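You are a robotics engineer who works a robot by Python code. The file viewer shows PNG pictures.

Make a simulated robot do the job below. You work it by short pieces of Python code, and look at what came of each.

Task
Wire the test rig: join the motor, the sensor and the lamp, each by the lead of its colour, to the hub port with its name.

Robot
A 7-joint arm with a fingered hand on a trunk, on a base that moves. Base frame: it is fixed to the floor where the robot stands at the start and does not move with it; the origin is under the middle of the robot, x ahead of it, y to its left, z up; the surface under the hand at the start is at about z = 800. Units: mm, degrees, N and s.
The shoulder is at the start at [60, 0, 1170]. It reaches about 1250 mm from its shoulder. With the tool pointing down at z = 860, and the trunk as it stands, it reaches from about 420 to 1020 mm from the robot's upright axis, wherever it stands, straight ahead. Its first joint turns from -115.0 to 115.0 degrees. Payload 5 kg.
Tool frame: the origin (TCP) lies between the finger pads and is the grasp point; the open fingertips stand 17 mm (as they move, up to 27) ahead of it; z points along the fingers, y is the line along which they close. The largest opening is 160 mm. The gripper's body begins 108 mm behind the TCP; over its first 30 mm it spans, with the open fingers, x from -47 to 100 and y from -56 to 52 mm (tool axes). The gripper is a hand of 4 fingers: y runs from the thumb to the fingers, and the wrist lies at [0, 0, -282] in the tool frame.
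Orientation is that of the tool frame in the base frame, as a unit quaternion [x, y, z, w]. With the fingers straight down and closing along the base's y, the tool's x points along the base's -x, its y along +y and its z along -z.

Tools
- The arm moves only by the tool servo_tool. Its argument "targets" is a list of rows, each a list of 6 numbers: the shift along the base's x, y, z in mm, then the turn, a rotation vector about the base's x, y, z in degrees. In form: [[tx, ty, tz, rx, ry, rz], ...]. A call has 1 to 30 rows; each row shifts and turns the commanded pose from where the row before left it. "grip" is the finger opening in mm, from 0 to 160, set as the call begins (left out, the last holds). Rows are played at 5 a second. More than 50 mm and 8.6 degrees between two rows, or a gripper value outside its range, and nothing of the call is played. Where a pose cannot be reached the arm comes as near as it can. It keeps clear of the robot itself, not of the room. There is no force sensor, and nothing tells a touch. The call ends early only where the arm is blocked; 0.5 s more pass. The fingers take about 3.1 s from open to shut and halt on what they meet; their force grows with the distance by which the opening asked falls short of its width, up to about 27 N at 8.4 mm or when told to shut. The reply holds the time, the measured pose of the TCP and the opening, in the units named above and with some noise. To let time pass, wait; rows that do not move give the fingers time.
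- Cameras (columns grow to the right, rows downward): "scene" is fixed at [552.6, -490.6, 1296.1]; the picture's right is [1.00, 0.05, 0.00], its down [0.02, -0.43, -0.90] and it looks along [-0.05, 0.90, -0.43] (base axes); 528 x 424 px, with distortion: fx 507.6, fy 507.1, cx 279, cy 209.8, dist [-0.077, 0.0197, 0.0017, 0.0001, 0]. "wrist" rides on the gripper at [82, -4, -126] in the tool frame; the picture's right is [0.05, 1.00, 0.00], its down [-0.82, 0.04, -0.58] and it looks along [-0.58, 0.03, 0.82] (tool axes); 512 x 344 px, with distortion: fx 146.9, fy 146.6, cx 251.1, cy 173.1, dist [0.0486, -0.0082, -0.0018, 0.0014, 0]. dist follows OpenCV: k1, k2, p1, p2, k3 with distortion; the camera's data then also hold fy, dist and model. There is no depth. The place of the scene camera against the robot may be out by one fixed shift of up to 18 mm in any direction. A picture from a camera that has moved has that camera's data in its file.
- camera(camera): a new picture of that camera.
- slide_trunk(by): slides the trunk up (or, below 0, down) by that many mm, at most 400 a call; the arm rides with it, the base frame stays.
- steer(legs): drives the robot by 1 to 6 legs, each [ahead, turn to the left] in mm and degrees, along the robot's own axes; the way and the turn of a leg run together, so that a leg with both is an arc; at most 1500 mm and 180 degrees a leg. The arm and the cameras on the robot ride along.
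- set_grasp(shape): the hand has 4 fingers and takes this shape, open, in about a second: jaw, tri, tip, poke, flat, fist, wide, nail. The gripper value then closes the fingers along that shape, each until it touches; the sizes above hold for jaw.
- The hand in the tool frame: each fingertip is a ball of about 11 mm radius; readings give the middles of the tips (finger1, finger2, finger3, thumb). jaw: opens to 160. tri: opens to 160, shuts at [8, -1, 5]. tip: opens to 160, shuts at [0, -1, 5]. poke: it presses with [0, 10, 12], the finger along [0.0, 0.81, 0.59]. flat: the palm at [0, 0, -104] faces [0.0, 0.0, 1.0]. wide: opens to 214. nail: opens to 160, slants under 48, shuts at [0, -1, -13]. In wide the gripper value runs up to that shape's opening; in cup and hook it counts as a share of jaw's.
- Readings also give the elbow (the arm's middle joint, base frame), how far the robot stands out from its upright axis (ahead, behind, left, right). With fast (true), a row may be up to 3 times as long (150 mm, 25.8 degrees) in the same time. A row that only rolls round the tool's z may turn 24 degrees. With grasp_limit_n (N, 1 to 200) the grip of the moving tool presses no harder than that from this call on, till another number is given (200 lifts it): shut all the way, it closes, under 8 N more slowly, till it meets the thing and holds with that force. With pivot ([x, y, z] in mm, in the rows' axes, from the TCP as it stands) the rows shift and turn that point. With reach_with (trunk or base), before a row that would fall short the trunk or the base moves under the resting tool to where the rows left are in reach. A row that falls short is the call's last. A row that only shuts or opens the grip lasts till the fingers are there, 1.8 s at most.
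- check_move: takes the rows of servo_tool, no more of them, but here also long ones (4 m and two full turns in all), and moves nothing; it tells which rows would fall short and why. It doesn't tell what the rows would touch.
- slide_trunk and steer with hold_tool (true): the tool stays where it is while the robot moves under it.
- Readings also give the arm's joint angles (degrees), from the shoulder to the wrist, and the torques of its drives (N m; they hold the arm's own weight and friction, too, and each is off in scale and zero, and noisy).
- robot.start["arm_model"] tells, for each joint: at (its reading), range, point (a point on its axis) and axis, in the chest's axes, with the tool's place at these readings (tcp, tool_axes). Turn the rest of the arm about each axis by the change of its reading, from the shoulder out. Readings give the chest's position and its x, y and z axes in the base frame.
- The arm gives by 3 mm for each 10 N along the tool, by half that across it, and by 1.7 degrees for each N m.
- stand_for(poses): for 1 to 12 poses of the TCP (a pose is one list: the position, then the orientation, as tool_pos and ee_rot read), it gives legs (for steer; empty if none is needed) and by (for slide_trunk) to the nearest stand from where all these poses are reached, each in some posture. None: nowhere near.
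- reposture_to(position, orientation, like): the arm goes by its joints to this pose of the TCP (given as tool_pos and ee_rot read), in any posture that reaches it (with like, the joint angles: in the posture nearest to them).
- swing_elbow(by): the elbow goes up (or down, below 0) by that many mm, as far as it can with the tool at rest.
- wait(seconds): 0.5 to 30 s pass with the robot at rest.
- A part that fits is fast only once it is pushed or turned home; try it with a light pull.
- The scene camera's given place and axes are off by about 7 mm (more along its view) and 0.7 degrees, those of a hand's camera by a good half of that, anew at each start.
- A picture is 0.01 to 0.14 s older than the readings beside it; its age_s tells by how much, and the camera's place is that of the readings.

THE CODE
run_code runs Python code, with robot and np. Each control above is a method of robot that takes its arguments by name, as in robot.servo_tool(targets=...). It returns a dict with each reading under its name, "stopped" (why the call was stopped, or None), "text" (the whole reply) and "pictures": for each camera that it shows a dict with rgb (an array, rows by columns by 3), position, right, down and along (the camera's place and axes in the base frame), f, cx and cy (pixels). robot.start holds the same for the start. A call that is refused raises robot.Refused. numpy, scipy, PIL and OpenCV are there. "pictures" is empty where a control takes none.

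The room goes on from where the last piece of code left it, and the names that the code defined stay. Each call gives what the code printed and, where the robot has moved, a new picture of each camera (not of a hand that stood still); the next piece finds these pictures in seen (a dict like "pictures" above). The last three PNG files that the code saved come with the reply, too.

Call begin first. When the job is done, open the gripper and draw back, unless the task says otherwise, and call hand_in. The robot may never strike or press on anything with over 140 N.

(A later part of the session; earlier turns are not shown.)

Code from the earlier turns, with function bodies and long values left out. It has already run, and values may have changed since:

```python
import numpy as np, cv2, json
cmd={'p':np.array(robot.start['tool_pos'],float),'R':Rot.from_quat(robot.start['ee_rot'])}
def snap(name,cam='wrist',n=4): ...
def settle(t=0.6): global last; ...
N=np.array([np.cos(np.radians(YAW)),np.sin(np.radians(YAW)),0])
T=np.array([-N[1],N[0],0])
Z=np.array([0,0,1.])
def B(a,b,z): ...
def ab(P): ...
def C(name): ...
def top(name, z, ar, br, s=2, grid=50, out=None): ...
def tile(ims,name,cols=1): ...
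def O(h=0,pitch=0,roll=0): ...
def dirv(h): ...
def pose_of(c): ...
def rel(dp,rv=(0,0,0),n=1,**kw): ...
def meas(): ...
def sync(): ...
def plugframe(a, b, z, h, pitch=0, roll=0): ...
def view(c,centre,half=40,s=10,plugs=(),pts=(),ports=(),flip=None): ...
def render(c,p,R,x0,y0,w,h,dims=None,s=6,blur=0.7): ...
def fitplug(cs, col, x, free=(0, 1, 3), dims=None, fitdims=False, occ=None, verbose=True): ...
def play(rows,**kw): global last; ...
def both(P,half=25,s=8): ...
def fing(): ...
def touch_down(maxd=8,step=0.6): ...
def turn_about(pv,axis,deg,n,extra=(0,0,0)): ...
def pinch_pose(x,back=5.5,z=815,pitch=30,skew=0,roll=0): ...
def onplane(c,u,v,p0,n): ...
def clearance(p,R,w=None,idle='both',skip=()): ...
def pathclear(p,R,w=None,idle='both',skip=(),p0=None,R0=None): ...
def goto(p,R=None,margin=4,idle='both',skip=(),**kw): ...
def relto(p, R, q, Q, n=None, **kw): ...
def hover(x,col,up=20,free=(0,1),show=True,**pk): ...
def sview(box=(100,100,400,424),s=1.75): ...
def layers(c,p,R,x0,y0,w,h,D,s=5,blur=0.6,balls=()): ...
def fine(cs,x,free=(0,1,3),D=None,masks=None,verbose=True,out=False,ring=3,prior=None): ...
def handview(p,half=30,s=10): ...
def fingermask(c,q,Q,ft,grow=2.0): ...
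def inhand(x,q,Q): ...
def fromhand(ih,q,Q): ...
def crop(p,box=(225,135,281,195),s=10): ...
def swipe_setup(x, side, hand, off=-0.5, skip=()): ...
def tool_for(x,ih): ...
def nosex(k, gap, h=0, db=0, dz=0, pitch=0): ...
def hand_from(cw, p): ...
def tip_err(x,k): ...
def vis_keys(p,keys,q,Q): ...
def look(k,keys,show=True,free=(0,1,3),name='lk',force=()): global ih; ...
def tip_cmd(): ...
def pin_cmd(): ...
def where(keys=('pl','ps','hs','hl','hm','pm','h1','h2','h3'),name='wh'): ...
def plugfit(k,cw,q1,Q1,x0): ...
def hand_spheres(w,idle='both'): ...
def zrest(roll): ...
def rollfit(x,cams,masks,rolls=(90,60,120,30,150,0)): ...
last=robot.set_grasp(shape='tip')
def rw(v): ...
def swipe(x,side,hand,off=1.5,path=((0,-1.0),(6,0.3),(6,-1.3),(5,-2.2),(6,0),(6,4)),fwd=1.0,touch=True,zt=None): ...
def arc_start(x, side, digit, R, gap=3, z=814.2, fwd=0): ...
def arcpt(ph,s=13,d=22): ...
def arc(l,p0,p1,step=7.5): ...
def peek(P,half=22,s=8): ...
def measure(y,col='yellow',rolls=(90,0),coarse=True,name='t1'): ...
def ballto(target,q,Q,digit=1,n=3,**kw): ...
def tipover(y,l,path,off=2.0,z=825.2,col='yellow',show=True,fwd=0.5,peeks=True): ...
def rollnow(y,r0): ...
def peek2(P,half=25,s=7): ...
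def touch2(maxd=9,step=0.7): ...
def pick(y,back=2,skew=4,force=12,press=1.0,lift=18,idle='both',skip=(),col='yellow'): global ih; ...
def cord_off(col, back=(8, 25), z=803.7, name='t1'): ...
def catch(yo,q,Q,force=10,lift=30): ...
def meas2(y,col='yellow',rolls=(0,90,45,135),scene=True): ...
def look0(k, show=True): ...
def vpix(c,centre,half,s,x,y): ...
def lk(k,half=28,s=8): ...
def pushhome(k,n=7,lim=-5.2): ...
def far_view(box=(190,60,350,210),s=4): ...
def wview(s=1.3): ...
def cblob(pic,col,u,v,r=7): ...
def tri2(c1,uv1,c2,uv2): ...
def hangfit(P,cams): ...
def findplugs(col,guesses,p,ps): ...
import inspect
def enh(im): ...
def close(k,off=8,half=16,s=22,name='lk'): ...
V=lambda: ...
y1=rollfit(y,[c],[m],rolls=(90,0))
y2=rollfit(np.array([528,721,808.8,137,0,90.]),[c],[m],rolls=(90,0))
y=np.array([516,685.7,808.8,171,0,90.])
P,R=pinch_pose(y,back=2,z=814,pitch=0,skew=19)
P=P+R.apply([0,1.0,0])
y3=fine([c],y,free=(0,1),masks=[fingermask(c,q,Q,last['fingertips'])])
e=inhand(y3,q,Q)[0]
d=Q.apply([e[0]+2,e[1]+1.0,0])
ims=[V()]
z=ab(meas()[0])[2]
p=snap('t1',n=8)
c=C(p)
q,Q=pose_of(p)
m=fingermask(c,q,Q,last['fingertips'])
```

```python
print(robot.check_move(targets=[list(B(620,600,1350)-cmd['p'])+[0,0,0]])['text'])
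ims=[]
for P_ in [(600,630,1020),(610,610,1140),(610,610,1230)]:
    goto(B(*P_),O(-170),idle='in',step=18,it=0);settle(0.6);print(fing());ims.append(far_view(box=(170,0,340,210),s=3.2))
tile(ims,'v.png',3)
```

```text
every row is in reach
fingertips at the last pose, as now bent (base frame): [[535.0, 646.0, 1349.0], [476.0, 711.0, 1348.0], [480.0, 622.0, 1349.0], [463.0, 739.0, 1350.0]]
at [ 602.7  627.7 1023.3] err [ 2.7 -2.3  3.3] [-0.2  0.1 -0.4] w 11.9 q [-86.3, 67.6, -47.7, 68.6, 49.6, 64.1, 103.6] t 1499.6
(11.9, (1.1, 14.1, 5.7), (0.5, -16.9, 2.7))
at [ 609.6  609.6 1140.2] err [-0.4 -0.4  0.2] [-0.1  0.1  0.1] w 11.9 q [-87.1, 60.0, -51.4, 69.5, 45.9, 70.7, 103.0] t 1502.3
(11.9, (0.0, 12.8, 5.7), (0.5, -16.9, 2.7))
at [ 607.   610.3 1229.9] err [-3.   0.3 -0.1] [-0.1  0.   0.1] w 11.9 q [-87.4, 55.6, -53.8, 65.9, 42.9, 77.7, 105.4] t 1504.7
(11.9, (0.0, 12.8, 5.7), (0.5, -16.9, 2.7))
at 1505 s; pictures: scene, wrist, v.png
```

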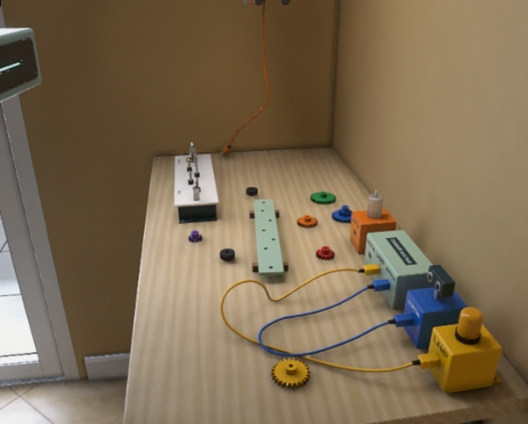

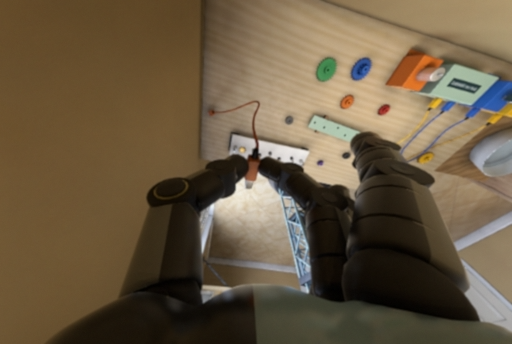

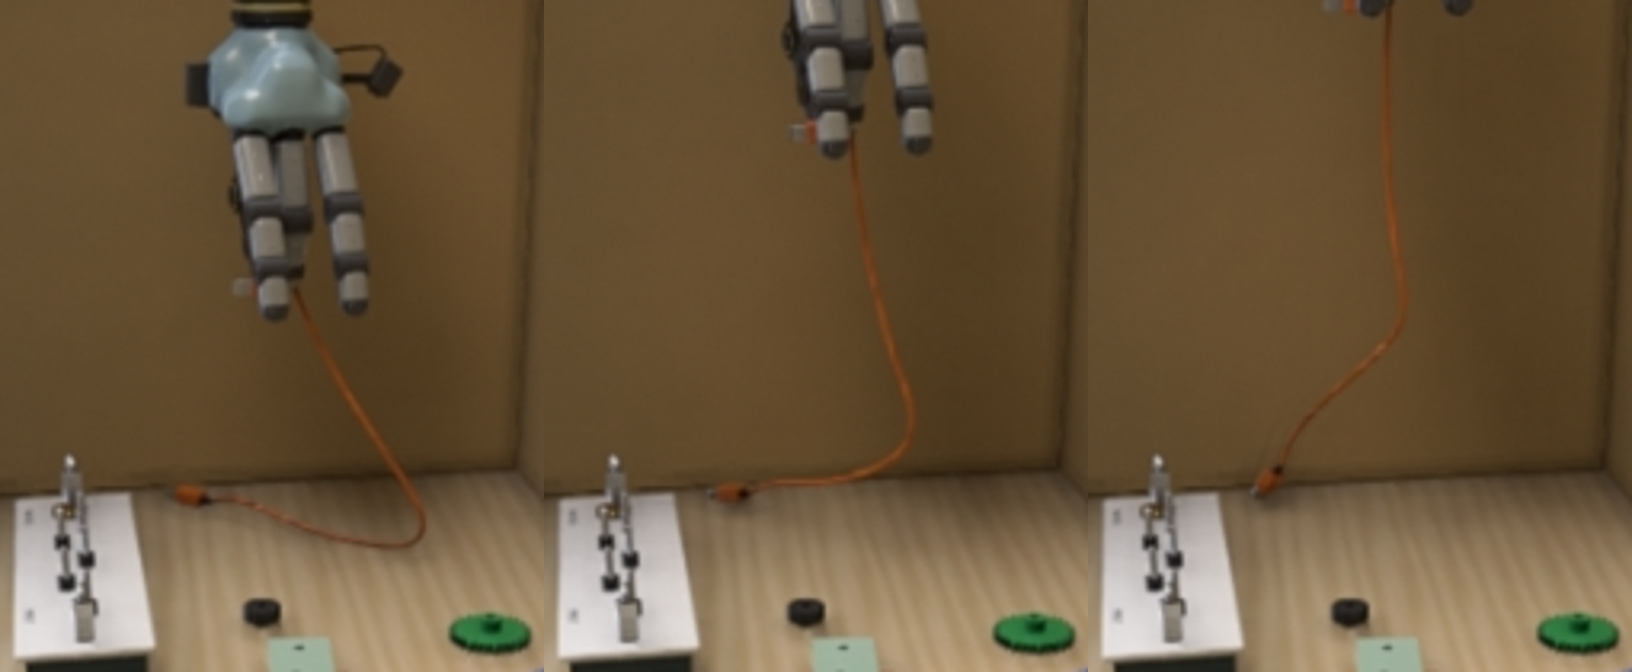

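```python
ims=[]
for P_ in [(600,625,1265),(600,620,1300),(600,610,1350)]:
    goto(B(*P_),O(-170),idle='in',step=6,it=0);settle(1.5);print(fing());ims.append(far_view(box=(170,0,340,210),s=3.2))
tile(ims,'v.png',3)
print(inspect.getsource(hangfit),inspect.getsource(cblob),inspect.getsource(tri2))
```

```text
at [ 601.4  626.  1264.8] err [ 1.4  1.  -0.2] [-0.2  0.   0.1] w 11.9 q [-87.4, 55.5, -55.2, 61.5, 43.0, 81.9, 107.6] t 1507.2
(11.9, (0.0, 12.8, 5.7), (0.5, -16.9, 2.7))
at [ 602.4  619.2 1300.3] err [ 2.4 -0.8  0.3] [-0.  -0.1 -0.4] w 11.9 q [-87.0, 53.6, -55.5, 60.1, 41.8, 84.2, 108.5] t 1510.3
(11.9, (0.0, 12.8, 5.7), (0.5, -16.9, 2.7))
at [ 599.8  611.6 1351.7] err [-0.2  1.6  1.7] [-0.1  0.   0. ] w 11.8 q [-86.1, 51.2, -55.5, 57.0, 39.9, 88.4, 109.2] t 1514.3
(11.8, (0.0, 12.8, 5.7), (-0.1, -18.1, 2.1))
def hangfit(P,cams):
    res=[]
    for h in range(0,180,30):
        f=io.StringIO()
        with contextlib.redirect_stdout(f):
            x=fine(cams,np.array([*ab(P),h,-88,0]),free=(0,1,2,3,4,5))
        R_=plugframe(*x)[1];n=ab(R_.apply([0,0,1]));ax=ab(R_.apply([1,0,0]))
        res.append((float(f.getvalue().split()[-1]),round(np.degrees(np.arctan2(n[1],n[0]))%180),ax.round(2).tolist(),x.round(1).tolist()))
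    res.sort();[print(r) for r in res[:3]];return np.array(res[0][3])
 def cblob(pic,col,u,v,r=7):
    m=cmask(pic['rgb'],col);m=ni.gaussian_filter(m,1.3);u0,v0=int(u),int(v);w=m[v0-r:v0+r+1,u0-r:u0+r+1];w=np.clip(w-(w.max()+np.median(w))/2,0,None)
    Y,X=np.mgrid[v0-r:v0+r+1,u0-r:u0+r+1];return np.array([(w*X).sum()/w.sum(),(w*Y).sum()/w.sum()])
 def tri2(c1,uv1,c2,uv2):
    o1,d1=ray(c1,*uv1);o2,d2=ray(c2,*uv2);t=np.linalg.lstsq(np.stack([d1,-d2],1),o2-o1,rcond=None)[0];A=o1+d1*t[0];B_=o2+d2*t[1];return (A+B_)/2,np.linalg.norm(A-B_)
at 1516 s; pictures: scene, wrist, v.png
```

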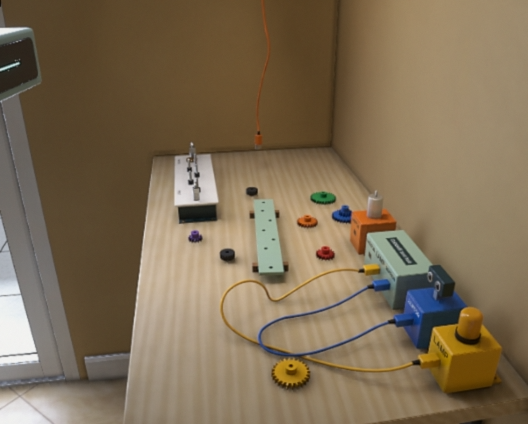

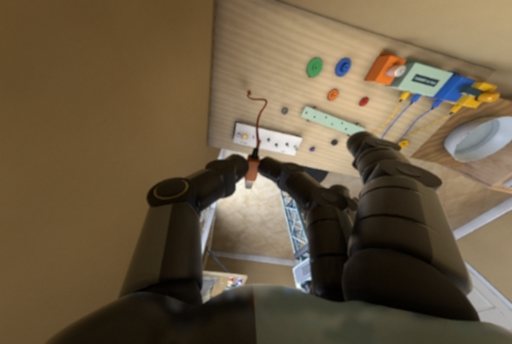

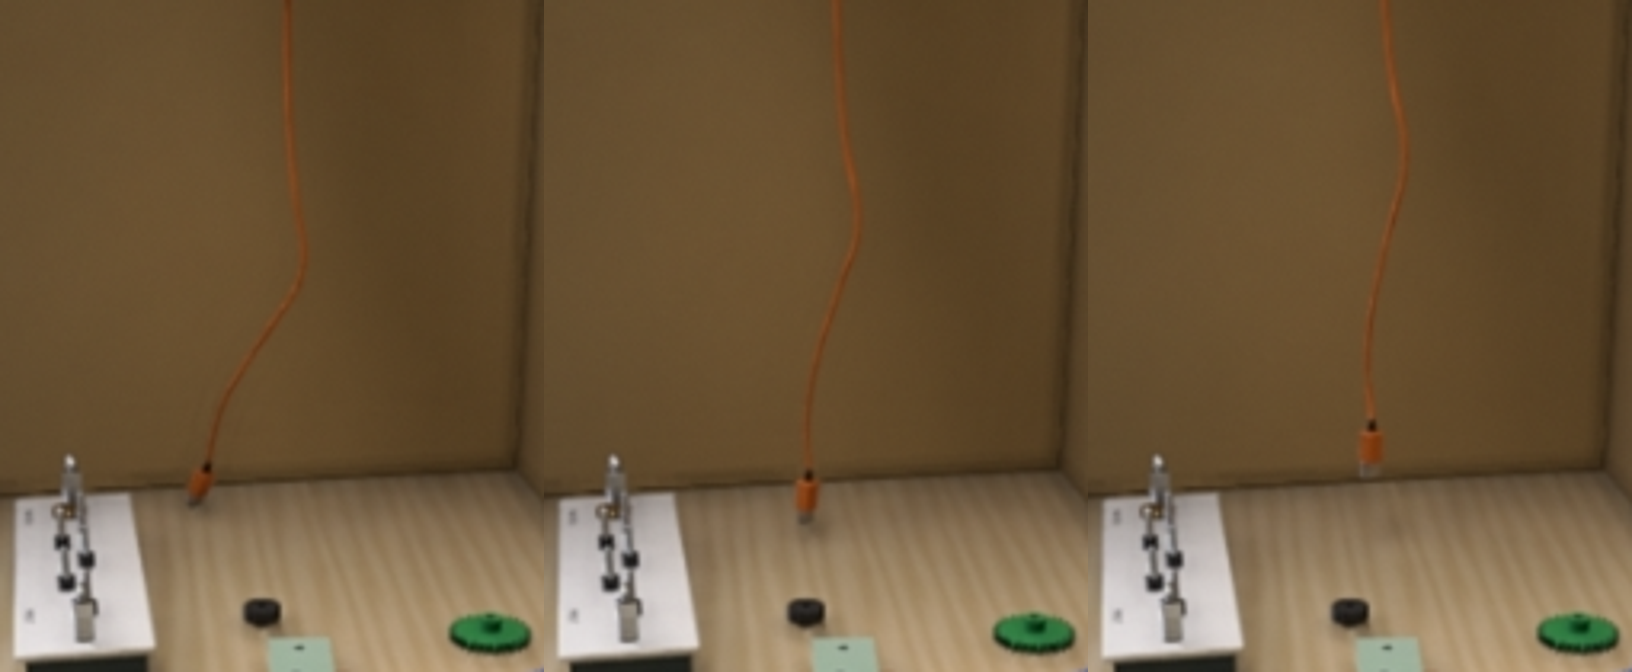

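```python
def cm(P,R):
    return robot.check_move(targets=[list(P-cmd['p'])+list((R*cmd['R'].inv()).as_rotvec(degrees=True))])['text'].split('\n')[0]
goto(B(595,590,1385),O(-170),idle='in',step=8,it=0)
print(cm(B(540,280,1385),O(-130)))
goto(B(540,280,1385),O(-130),idle='in',step=12,it=0);settle(0.8);print(fing());ims=[sview(box=(100,0,400,424),s=1.6)]
print(cm(B(470,-60,1385),O(-90)))
tile(ims,'v.png',3)
```

```text
at [ 593.4  588.6 1385.4] err [-1.6 -1.4  0.4] [-0.   0.1  0. ] w 11.8 q [-87.3, 48.2, -57.6, 59.4, 39.0, 89.7, 107.6] t 1517.6
every row is in reach
at [ 543.7  279.  1384.7] err [ 3.7 -1.  -0.3] [ 0.5 -0.1 -0.2] w 11.8 q [-79.1, 11.7, -40.3, 103.5, 8.5, 67.3, 63.4] t 1524.4
(11.8, (0.0, 12.8, 5.7), (-0.1, -18.1, 2.1))
every row is in reach
at 1526 s; pictures: scene, wrist, v.png
```

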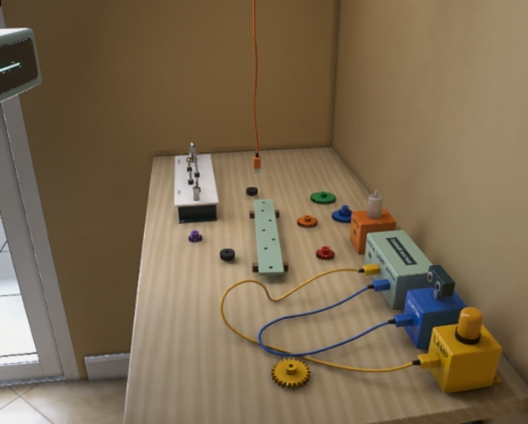

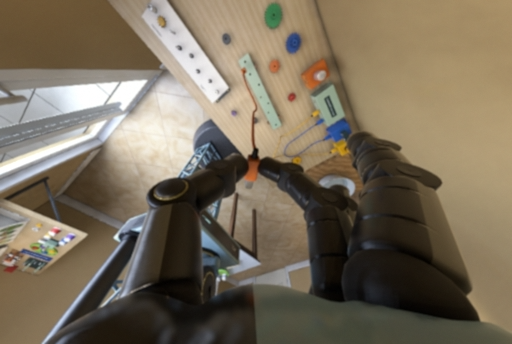

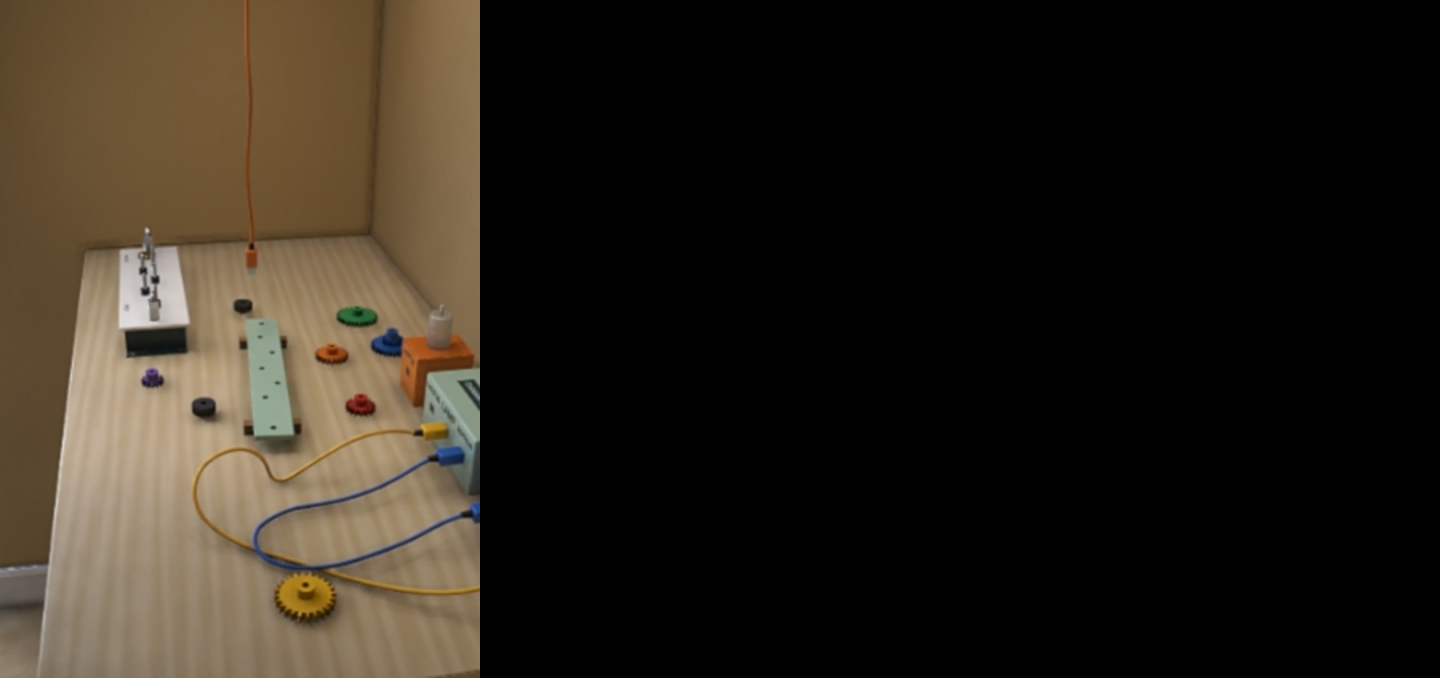

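```python
goto(B(455,-90,1385),O(-90),idle='in',step=12,it=0);settle(0.5)
goto(B(450,-110,1335),O(-90),idle='in',step=8,it=0);settle(3);print(fing())
p=snap('t1',n=3);ps=snap('tmps','scene',5);q,Q=pose_of(p)
g=q-20*dirv(-90)-475*Z
P=findplugs('orange',[g],p,ps)[0]
x=hangfit(P,[C(ps)])
tile([enh(view(C(ps),P,half=30,s=10)),view(C(ps),P,half=30,s=10,plugs=[plugframe(*x)]),enh(view(C(p),P,half=15,s=20))],'v.png',3)
```

```text
at [ 450.9  -90.5 1385.7] err [-4.1 -0.5  0.7] [0.1 0.1 0.3] w 11.8 q [-54.1, -13.7, -44.7, 123.6, -10.3, 66.7, 1.0] t 1536.5
at [ 451.6 -110.3 1334.3] err [ 1.6 -0.3 -0.7] [-0.2  0.1  0.3] w 11.8 q [-52.9, -9.6, -48.7, 127.5, -8.5, 59.3, -4.4] t 1539.0
(11.8, (0.0, 12.8, 5.7), (-0.2, -17.4, 3.0))
[456.4 -70.9 866.1] 1.8
(0.26, 86, [-0.01, -0.03, -1.0], [458.7, -34.9, 840.5, 69.4, -91.9, -17.0])
(0.26, 88, [-0.02, 0.03, -1.0], [457.8, -54.9, 856.4, 123.8, -88.2, 36.2])
(0.31, 167, [-0.0, 0.0, -1.0], [458.3, -45.9, 849.1, 158.5, -89.8, -8.4])
at 1542 s; pictures: scene, wrist, v.png
```

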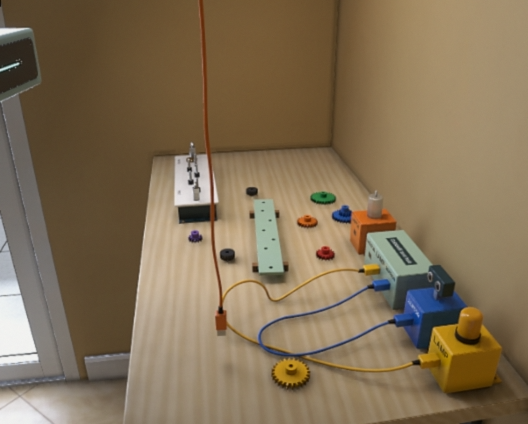

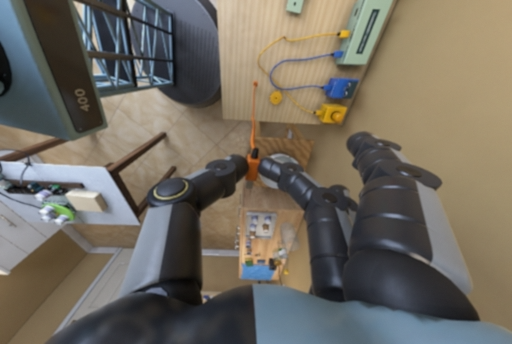

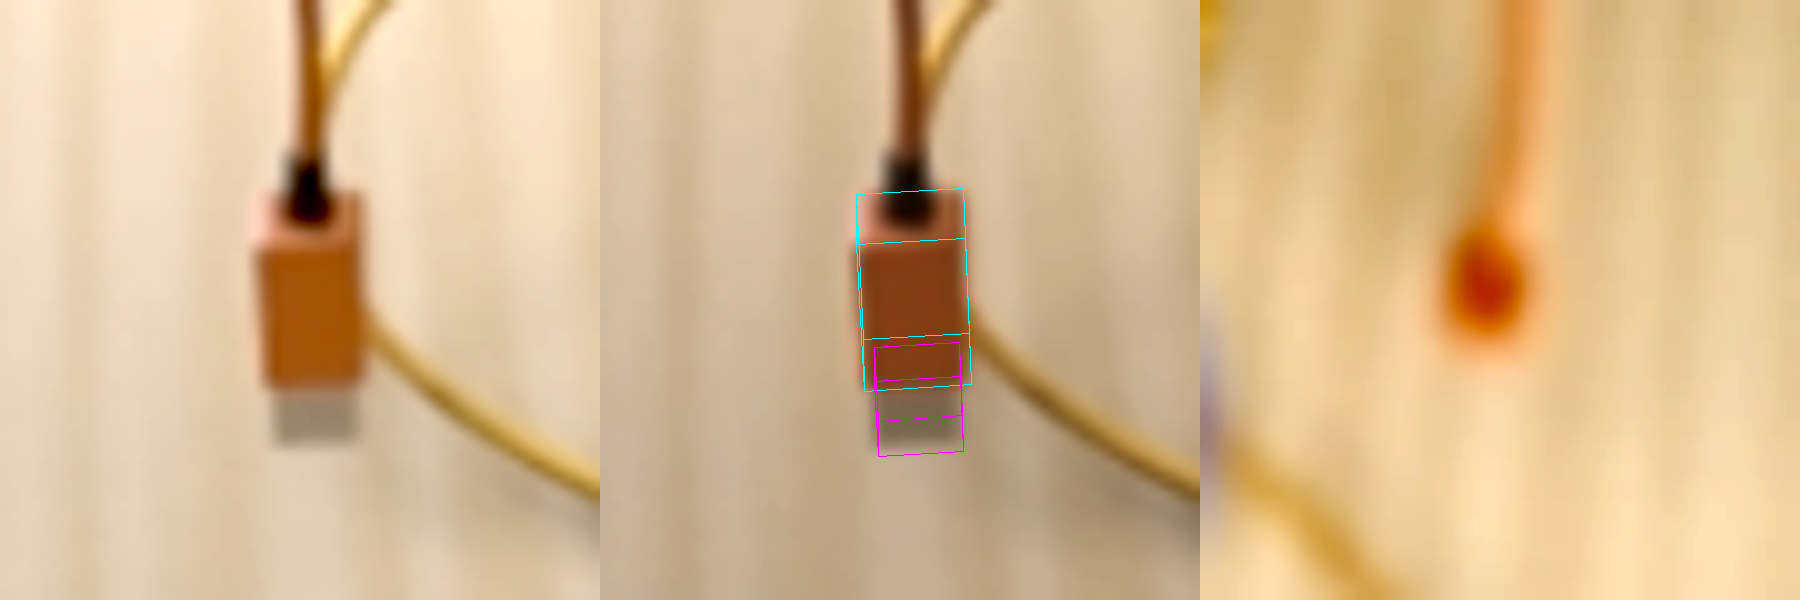

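```python
goto(B(448,-90,1362),O(-90),idle='in',step=8,it=0)
goto(B(440,152,1362),O(-90),idle='in',step=9,it=0);settle(0.5)
goto(B(440,152,1315),O(-90),idle='in',step=6,it=0);settle(3);print(fing())
def hang(g,col='orange',fit=True):
    p=snap('t1',n=3);ps=snap('tmps','scene',5)
    P=findplugs(col,[g],p,ps)[0]
    x=hangfit(P,[C(ps)]) if fit else None
    return P,x,[enh(view(C(ps),P,half=26,s=10)),enh(view(C(p),P,half=15,s=17))]
q,Q=meas();P,x,ims=hang(q+35*T+4*N-468*Z)
tile(ims,'v.png',3)
```

```text
at [ 446.4  -89.6 1362.7] err [-1.6  0.4  0.7] [ 0.2  0.1 -0.2] w 11.8 q [-54.3, -13.1, -45.5, 126.1, -10.1, 63.6, 1.2] t 1544.0
at [ 439.7  155.  1362.2] err [-0.3  3.   0.2] [0.2 0.1 0.3] w 11.8 q [-63.3, -6.9, -24.4, 123.8, -3.0, 62.5, 27.1] t 1550.1
at [ 439.4  151.2 1316.5] err [-0.6 -0.8  1.5] [ 0.1 -0.4 -0.2] w 11.8 q [-62.2, -4.4, -24.6, 128.0, -2.3, 55.7, 26.1] t 1552.9
(11.5, (-0.3, 14.3, 5.0), (-0.2, -17.4, 3.0))
[440.9 162.2 842.3] 2.9
(0.39, 92, [0.0, -0.09, -1.0], [442.2, 196.9, 822.2, 92.9, -95.5, 0.9])
(0.4, 92, [0.01, -0.07, -1.0], [442.1, 186.8, 828.2, 99.1, -93.8, 6.9])
(0.43, 99, [0.01, -0.06, -1.0], [441.6, 179.4, 832.7, 103.0, -93.5, 3.8])
at 1556 s; pictures: scene, wrist, v.png
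```

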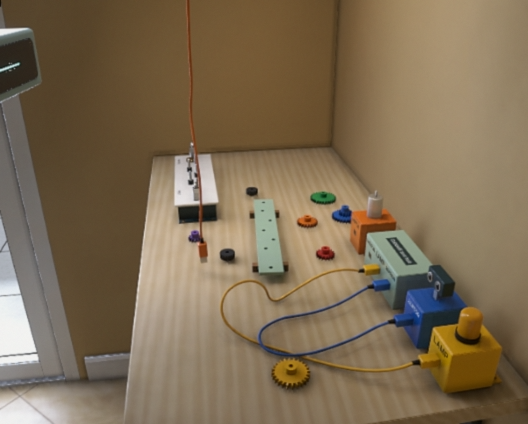

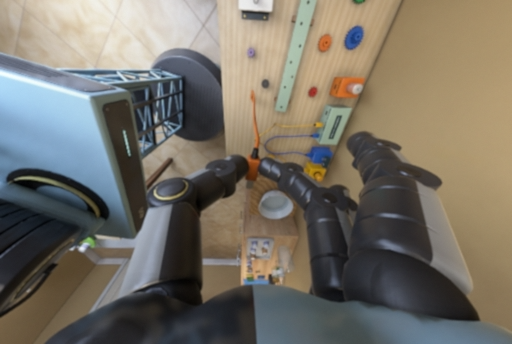

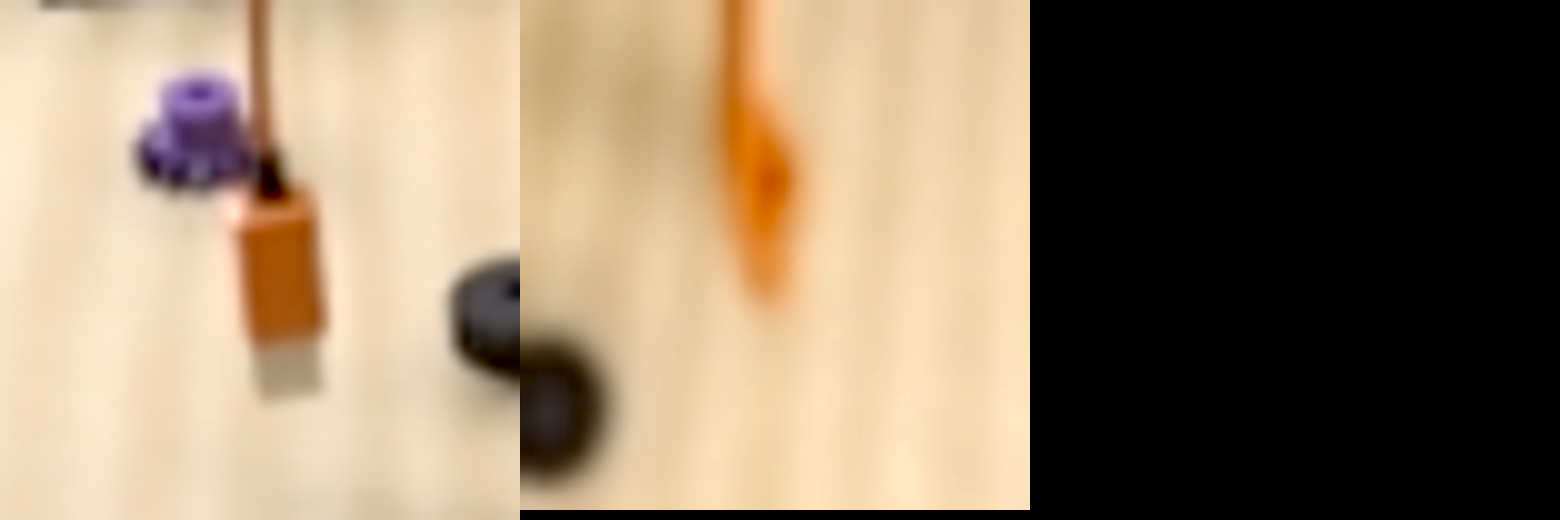

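```python
goto(B(438,175,1312),O(-90),idle='in',step=3,it=0);settle(2)
SV=lambda P,half=40,s=6:enh(view(C(snap('tmps','scene',3)),P,half=half,s=s))
ims=[SV(B(441,185,825))]
rel(-14*Z,n=6);settle(1.5);ims.append(SV(B(441,185,825)))
q,Q=meas();P,x,im2=hang(q+22*T+2*N-472*Z)
tile(ims+im2[:1],'v.png',3)
```

```text
at [ 440.   173.4 1310.4] err [ 2.  -1.6 -1.6] [-0.4  0.1 -0.2] w 11.5 q [-63.0, -2.5, -23.1, 127.0, -1.4, 55.6, 28.0] t 1558.0
[440.2 174.5 829. ] 2.5
(0.2, 174, [0.02, -0.01, -1.0], [441.6, 181.9, 824.4, 149.0, -91.6, -24.9])
(0.22, 92, [0.0, -0.12, -0.99], [441.4, 201.8, 812.8, 90.8, -96.7, -0.9])
(0.22, 92, [-0.0, -0.09, -1.0], [441.4, 206.3, 810.0, 88.7, -95.1, -3.1])
at 1563 s; pictures: scene, wrist, v.png
```

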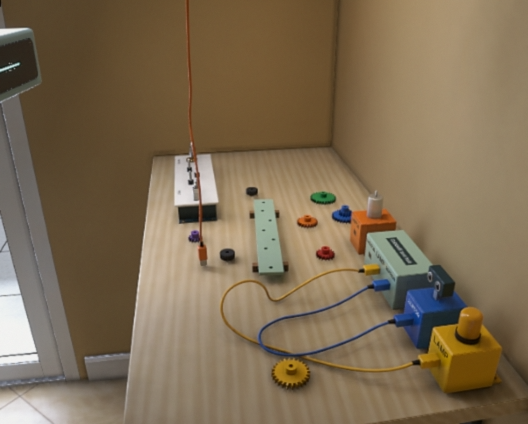

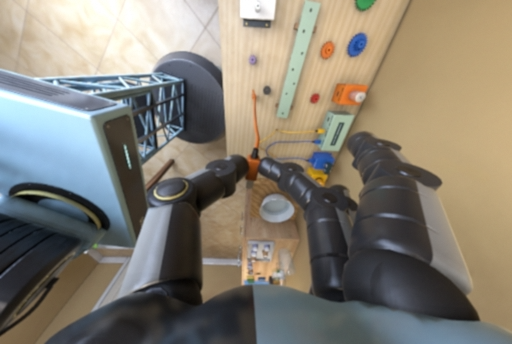

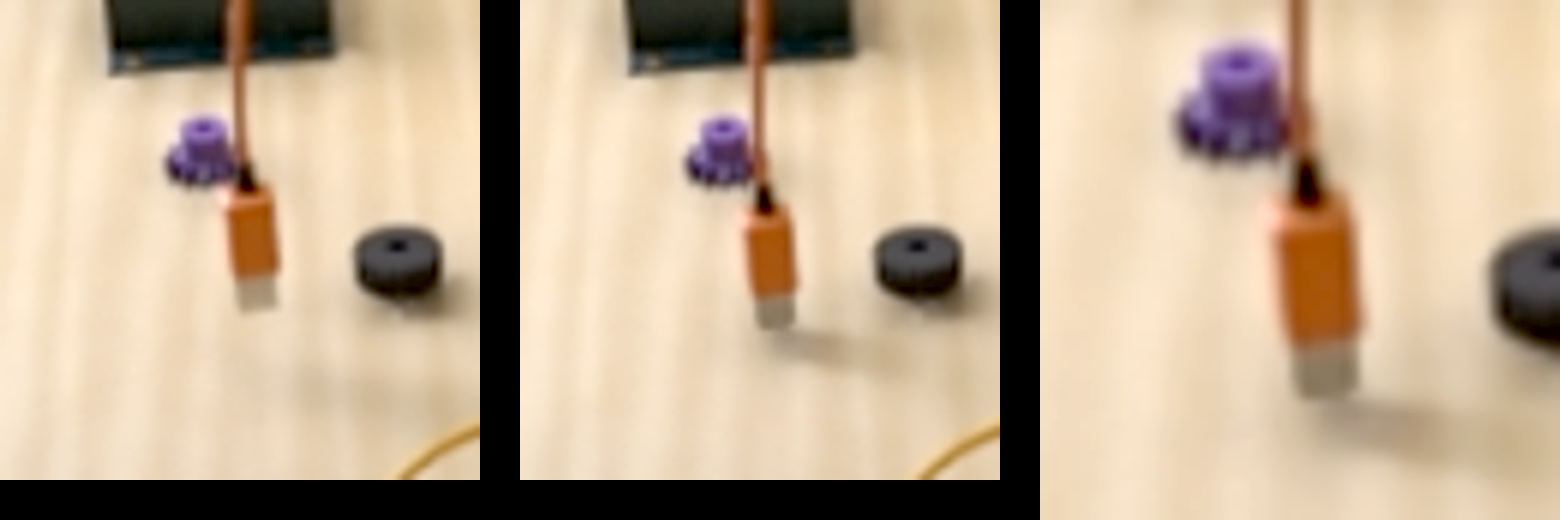

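```python
ims=[]
rel(-4.5*Z-6*T,n=3)
for i,(d_,z_) in enumerate([(25,5),(25,8),(25,11),(25,14)]):
    rel(-d_*T-z_*Z+0.04*d_*N,n=8);settle(0.5);ims.append(SV(B(441,155,815),half=36,s=6))
print(ab(meas()[0]),fing())
tile(ims,'v.png',4)
```

```text
[ 443.4   66.6 1254.1] (11.5, (-0.3, 14.3, 5.0), (-0.2, -17.4, 3.0))
at 1575 s; pictures: scene, wrist, v.png
```

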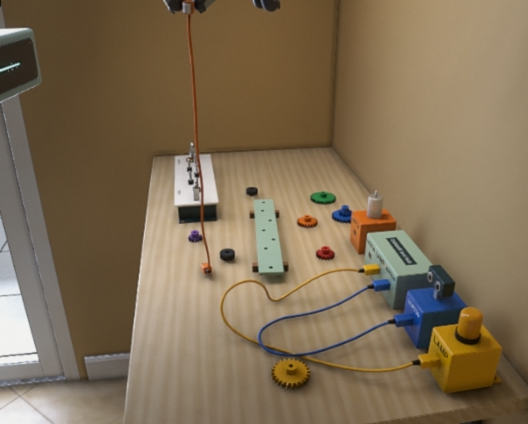

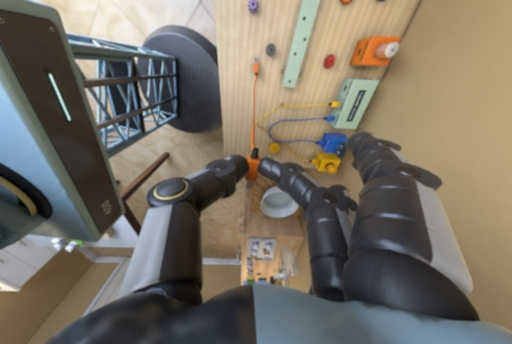

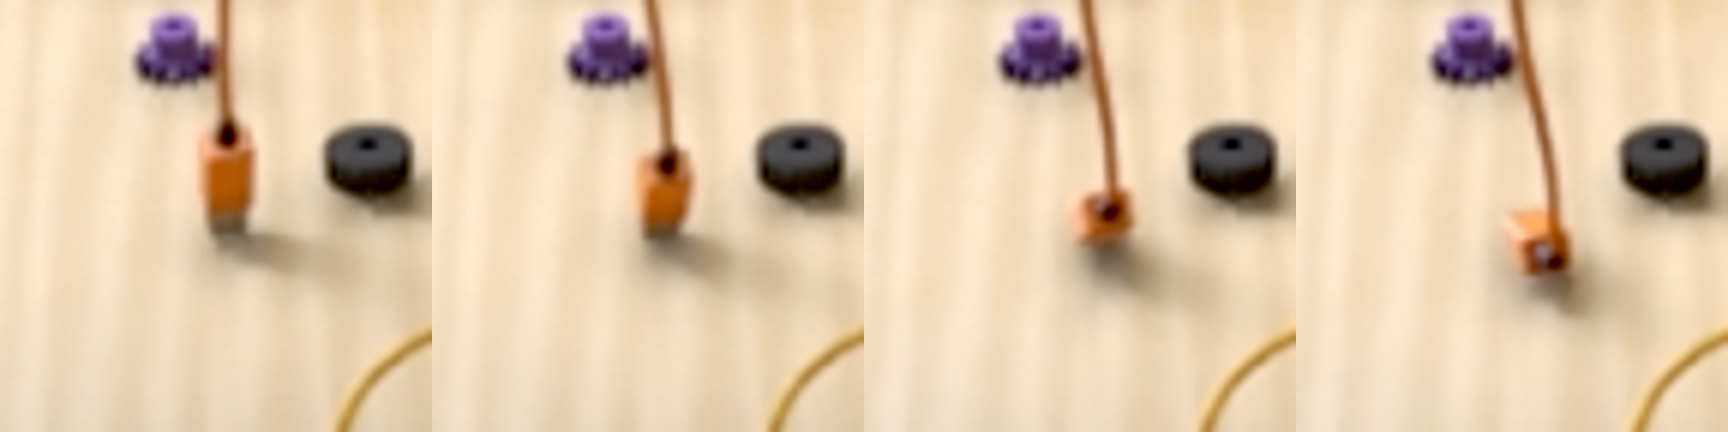

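```python
ims=[]
for i,(d_,z_) in enumerate([(25,20),(50,50),(60,70),(60,80)]):
    rel(-d_*T-z_*Z+0.03*d_*N,n=max(8,int(z_/5)));settle(0.5);ims.append(SV(B(445,120,815),half=54,s=4))
print(ab(meas()[0]),fing())
tile(ims,'v.png',4)
```

```text
[ 450.6 -124.5 1035.1] (11.5, (-0.7, 11.8, 5.1), (-0.2, -17.4, 3.0))
at 1588 s; pictures: scene, wrist, v.png
```

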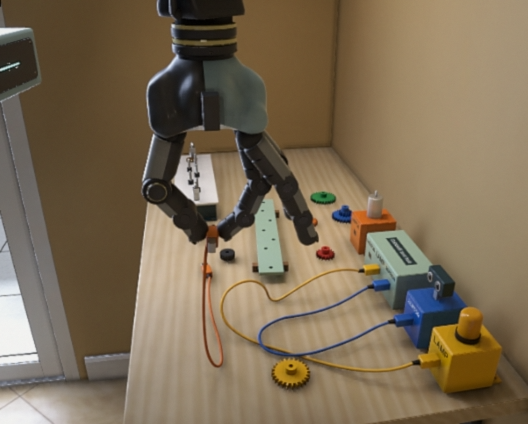

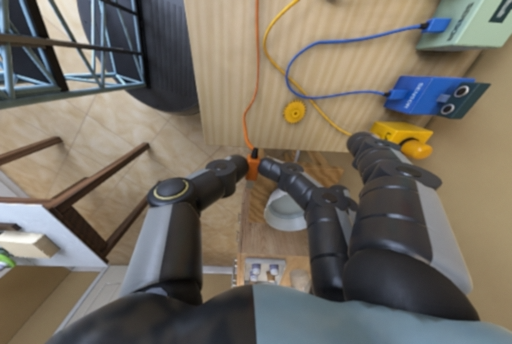

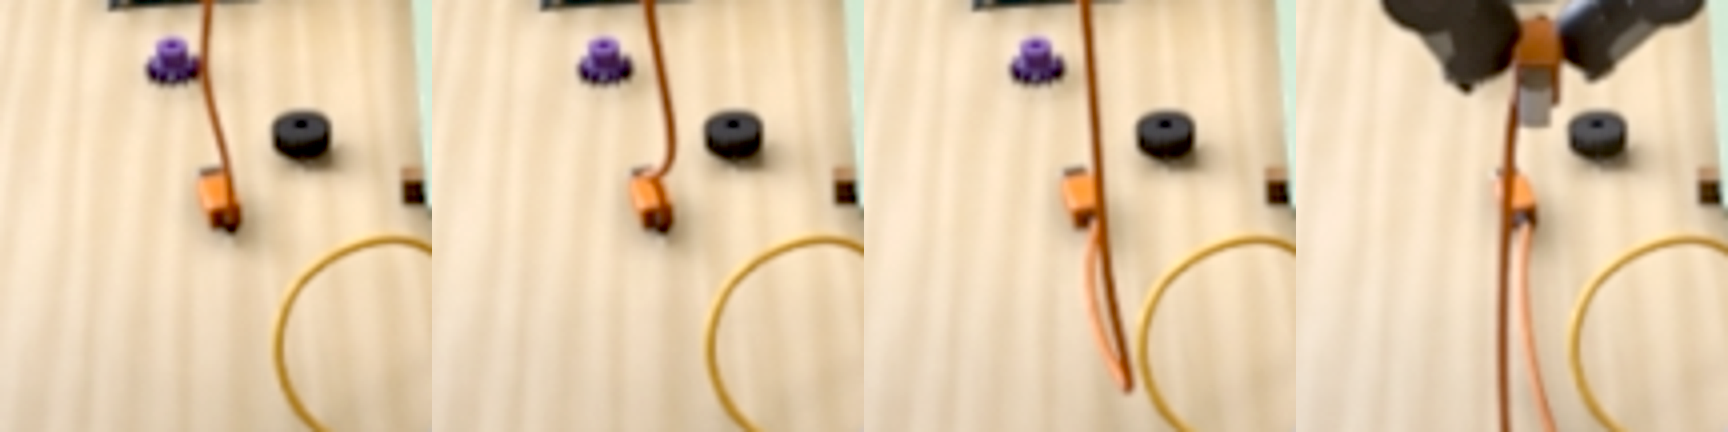

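```python
ims=[]
for P_,h_ in [((485,-150,985),-60),((535,-130,935),-20),((575,-85,890),20)]:
    goto(B(*P_),O(h_),idle='in',step=7,astep=4,it=0);settle(0.5);ims.append(sview(box=(130,200,400,424),s=2.1))
print(ab(meas()[0]),fing())
tile(ims,'v.png',3)
```

```text
at [ 485.5 -150.5  986.2] err [ 0.5 -0.5  1.2] [ 0.2  0.2 -0.4] w 11.5 q [-2.9, 34.1, -8.7, 134.5, 23.3, 12.9, -69.7] t 1590.7
at [ 534.2 -129.2  933.3] err [-0.8  0.8 -1.7] [ 0.   0.  -0.1] w 11.5 q [-1.8, 42.0, -2.7, 127.8, 9.9, 10.4, -92.9] t 1593.8
at [575.1 -85.8 889.9] err [ 0.1 -0.8 -0.1] [-0.2 -0.   0.5] w 11.5 q [-3.5, 48.2, 1.8, 122.1, -8.7, 9.7, -110.2] t 1596.9
[574.7 -87.  890.8] (11.5, (-0.7, 11.8, 5.1), (-0.2, -17.4, 3.0))
at 1597 s; pictures: scene, wrist, v.png
```

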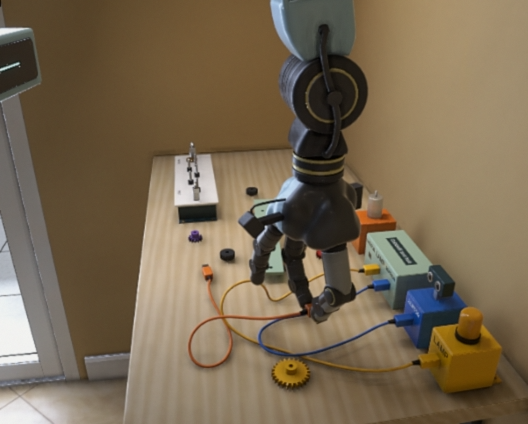

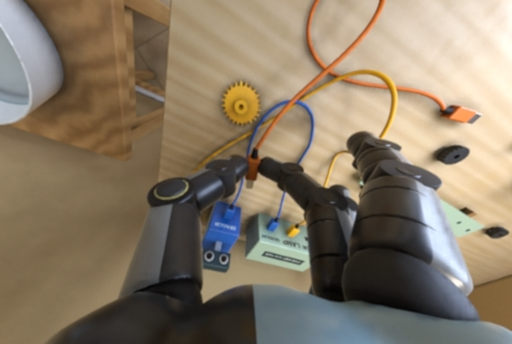

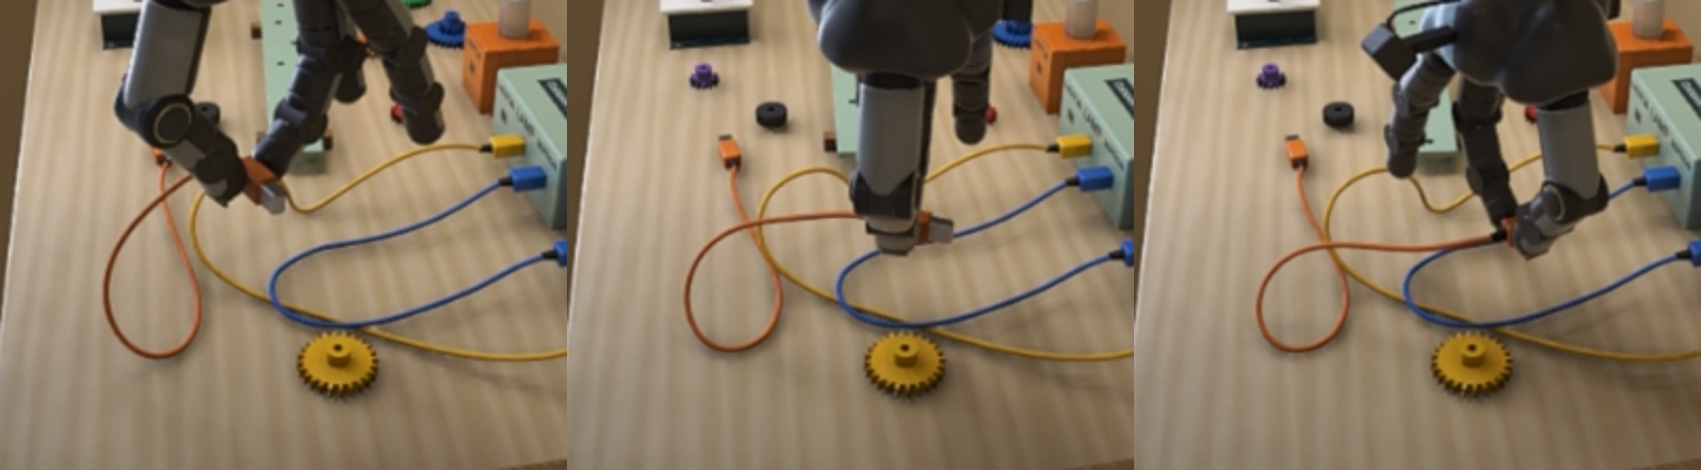

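```python
ims=[]
print(cm(B(412,45,825),O(70)))
for P_,h_ in [((510,-20,895),40),((440,30,880),65),((415,45,850),72)]:
    goto(B(*P_),O(h_),idle='in',step=7,astep=4,it=0);settle(0.5);ims.append(sview(box=(110,200,380,424),s=2.1))
print(ab(meas()[0]),fing())
tile(ims,'v.png',3)
```

```text
every row is in reach
at [509.3 -20.9 895.3] err [-0.7 -0.9  0.3] [-0.1 -0.1 -0.1] w 11.5 q [-11.5, 45.9, 0.8, 131.7, -16.4, 2.4, -114.4] t 1600.6
at [439.4  30.9 879. ] err [-0.6  0.9 -1. ] [0.  0.2 0.1] w 11.6 q [-23.7, 47.7, -4.2, 139.4, -25.3, -7.6, -122.2] t 1604.1
at [415.6  46.6 851.7] err [0.6 1.6 1.7] [ 0. -0.  0.] w 11.6 q [-29.5, 52.2, -6.8, 140.7, -23.1, -13.8, -127.2] t 1606.2
[415.8  46.5 851.8] (11.6, (-0.6, 14.4, 4.7), (-0.2, -17.4, 3.0))
at 1607 s; pictures: scene, wrist, v.png
```

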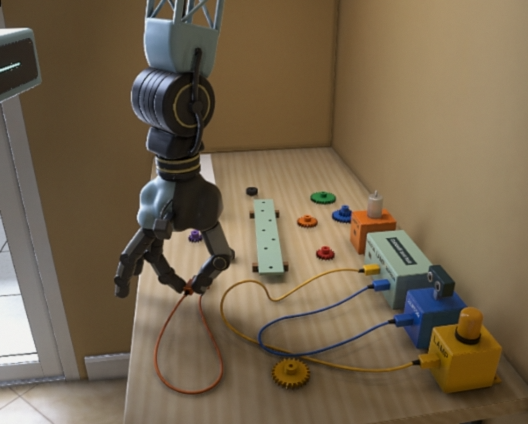

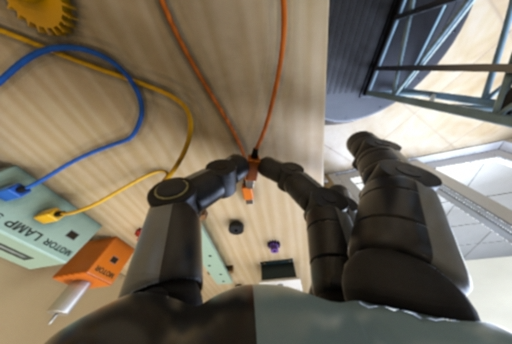

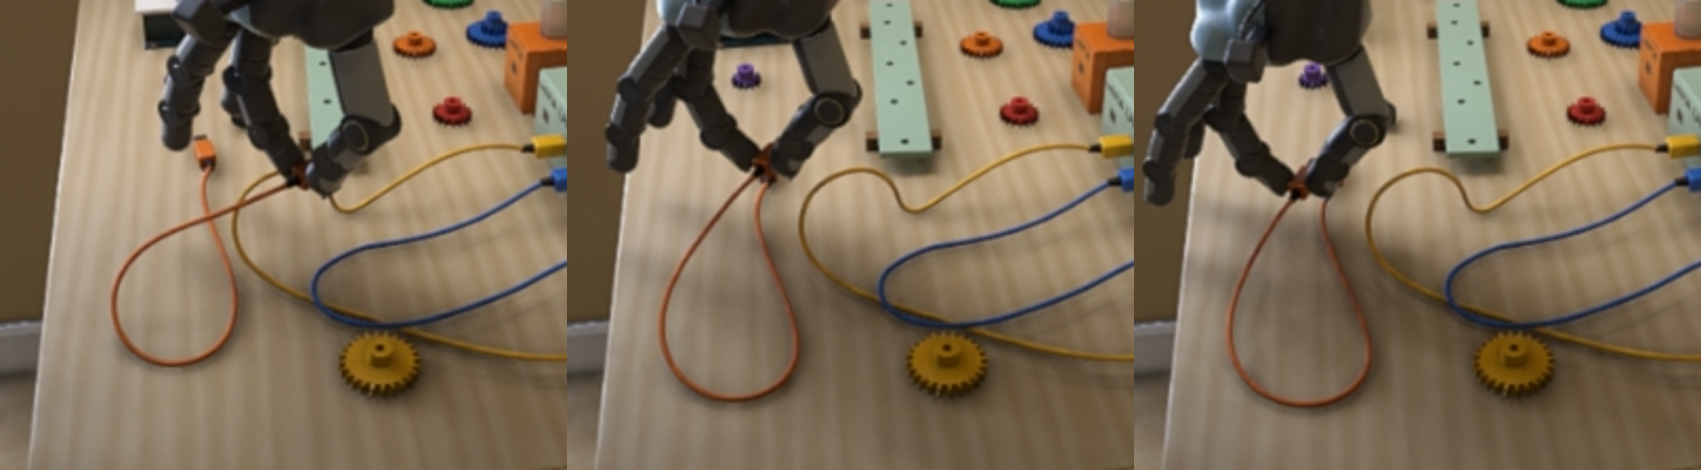

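```python
p=snap('t1',n=4);snap('tmps','scene',3)
tile([top('t1',805,(320,600),(-200,200),s=2.2),top('tmps',805,(320,600),(-200,200),s=2.2),enh(view(C(p),B(440,110,807),half=25,s=10))],'v.png',3)
```

```text
at 1607 s; pictures: v.png
```

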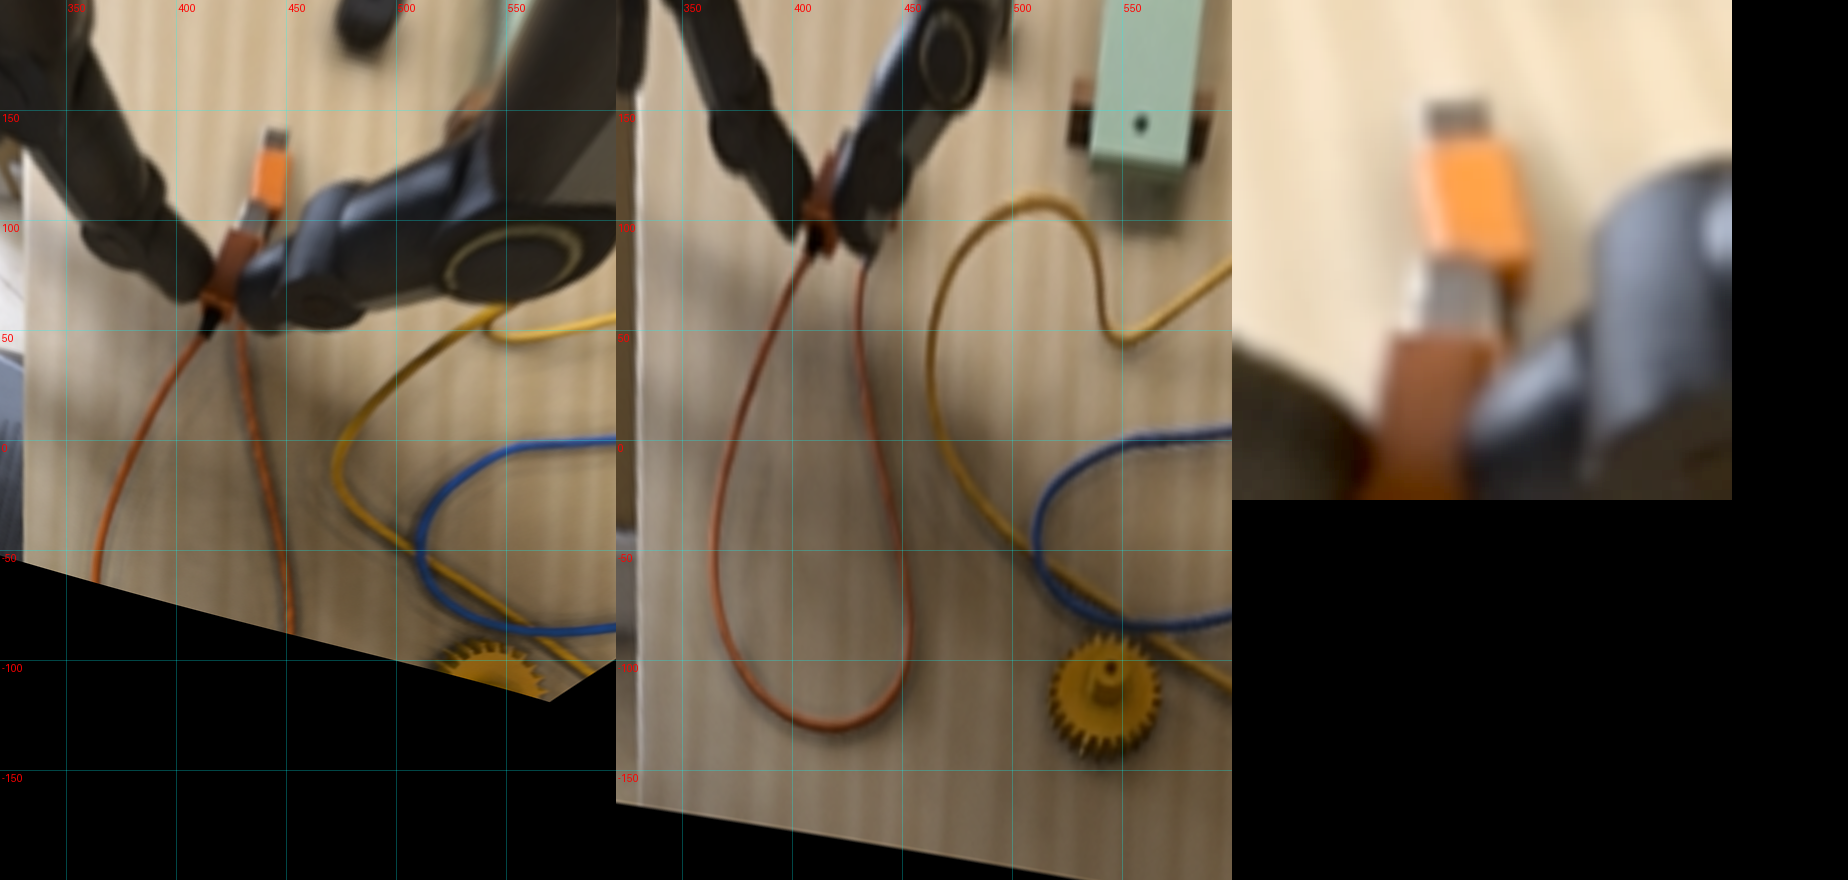

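```python
goto(B(408,40,826),O(70),idle='in',step=6,it=0);settle(0.5)
q,Q=meas();rel([0,0,819.6-ab(q)[2]],n=4);settle(0.5);print(ab(meas()[0]),fing(),last['joint torques']);ims=[V()]
rel([0,0,0],grip=19);settle(1.4);ims.append(V())
settle(1.0);ims.append(V())
tile(ims,'v.png',4)
```

```text
at [409.5  38.3 825.6] err [ 1.5 -1.7 -0.4] [0.  0.  0.1] w 11.6 q [-29.5, 56.4, -7.7, 139.9, -22.2, -17.3, -126.5] t 1608.1
[407.5  39.6 819.7] (11.4, (0.1, 13.2, 6.8), (-0.2, -17.4, 3.0)) [0.16, -29.51, -2.41, 5.03, 0.16, 0.1, -0.26]
at 1614 s; pictures: scene, wrist, v.png
```

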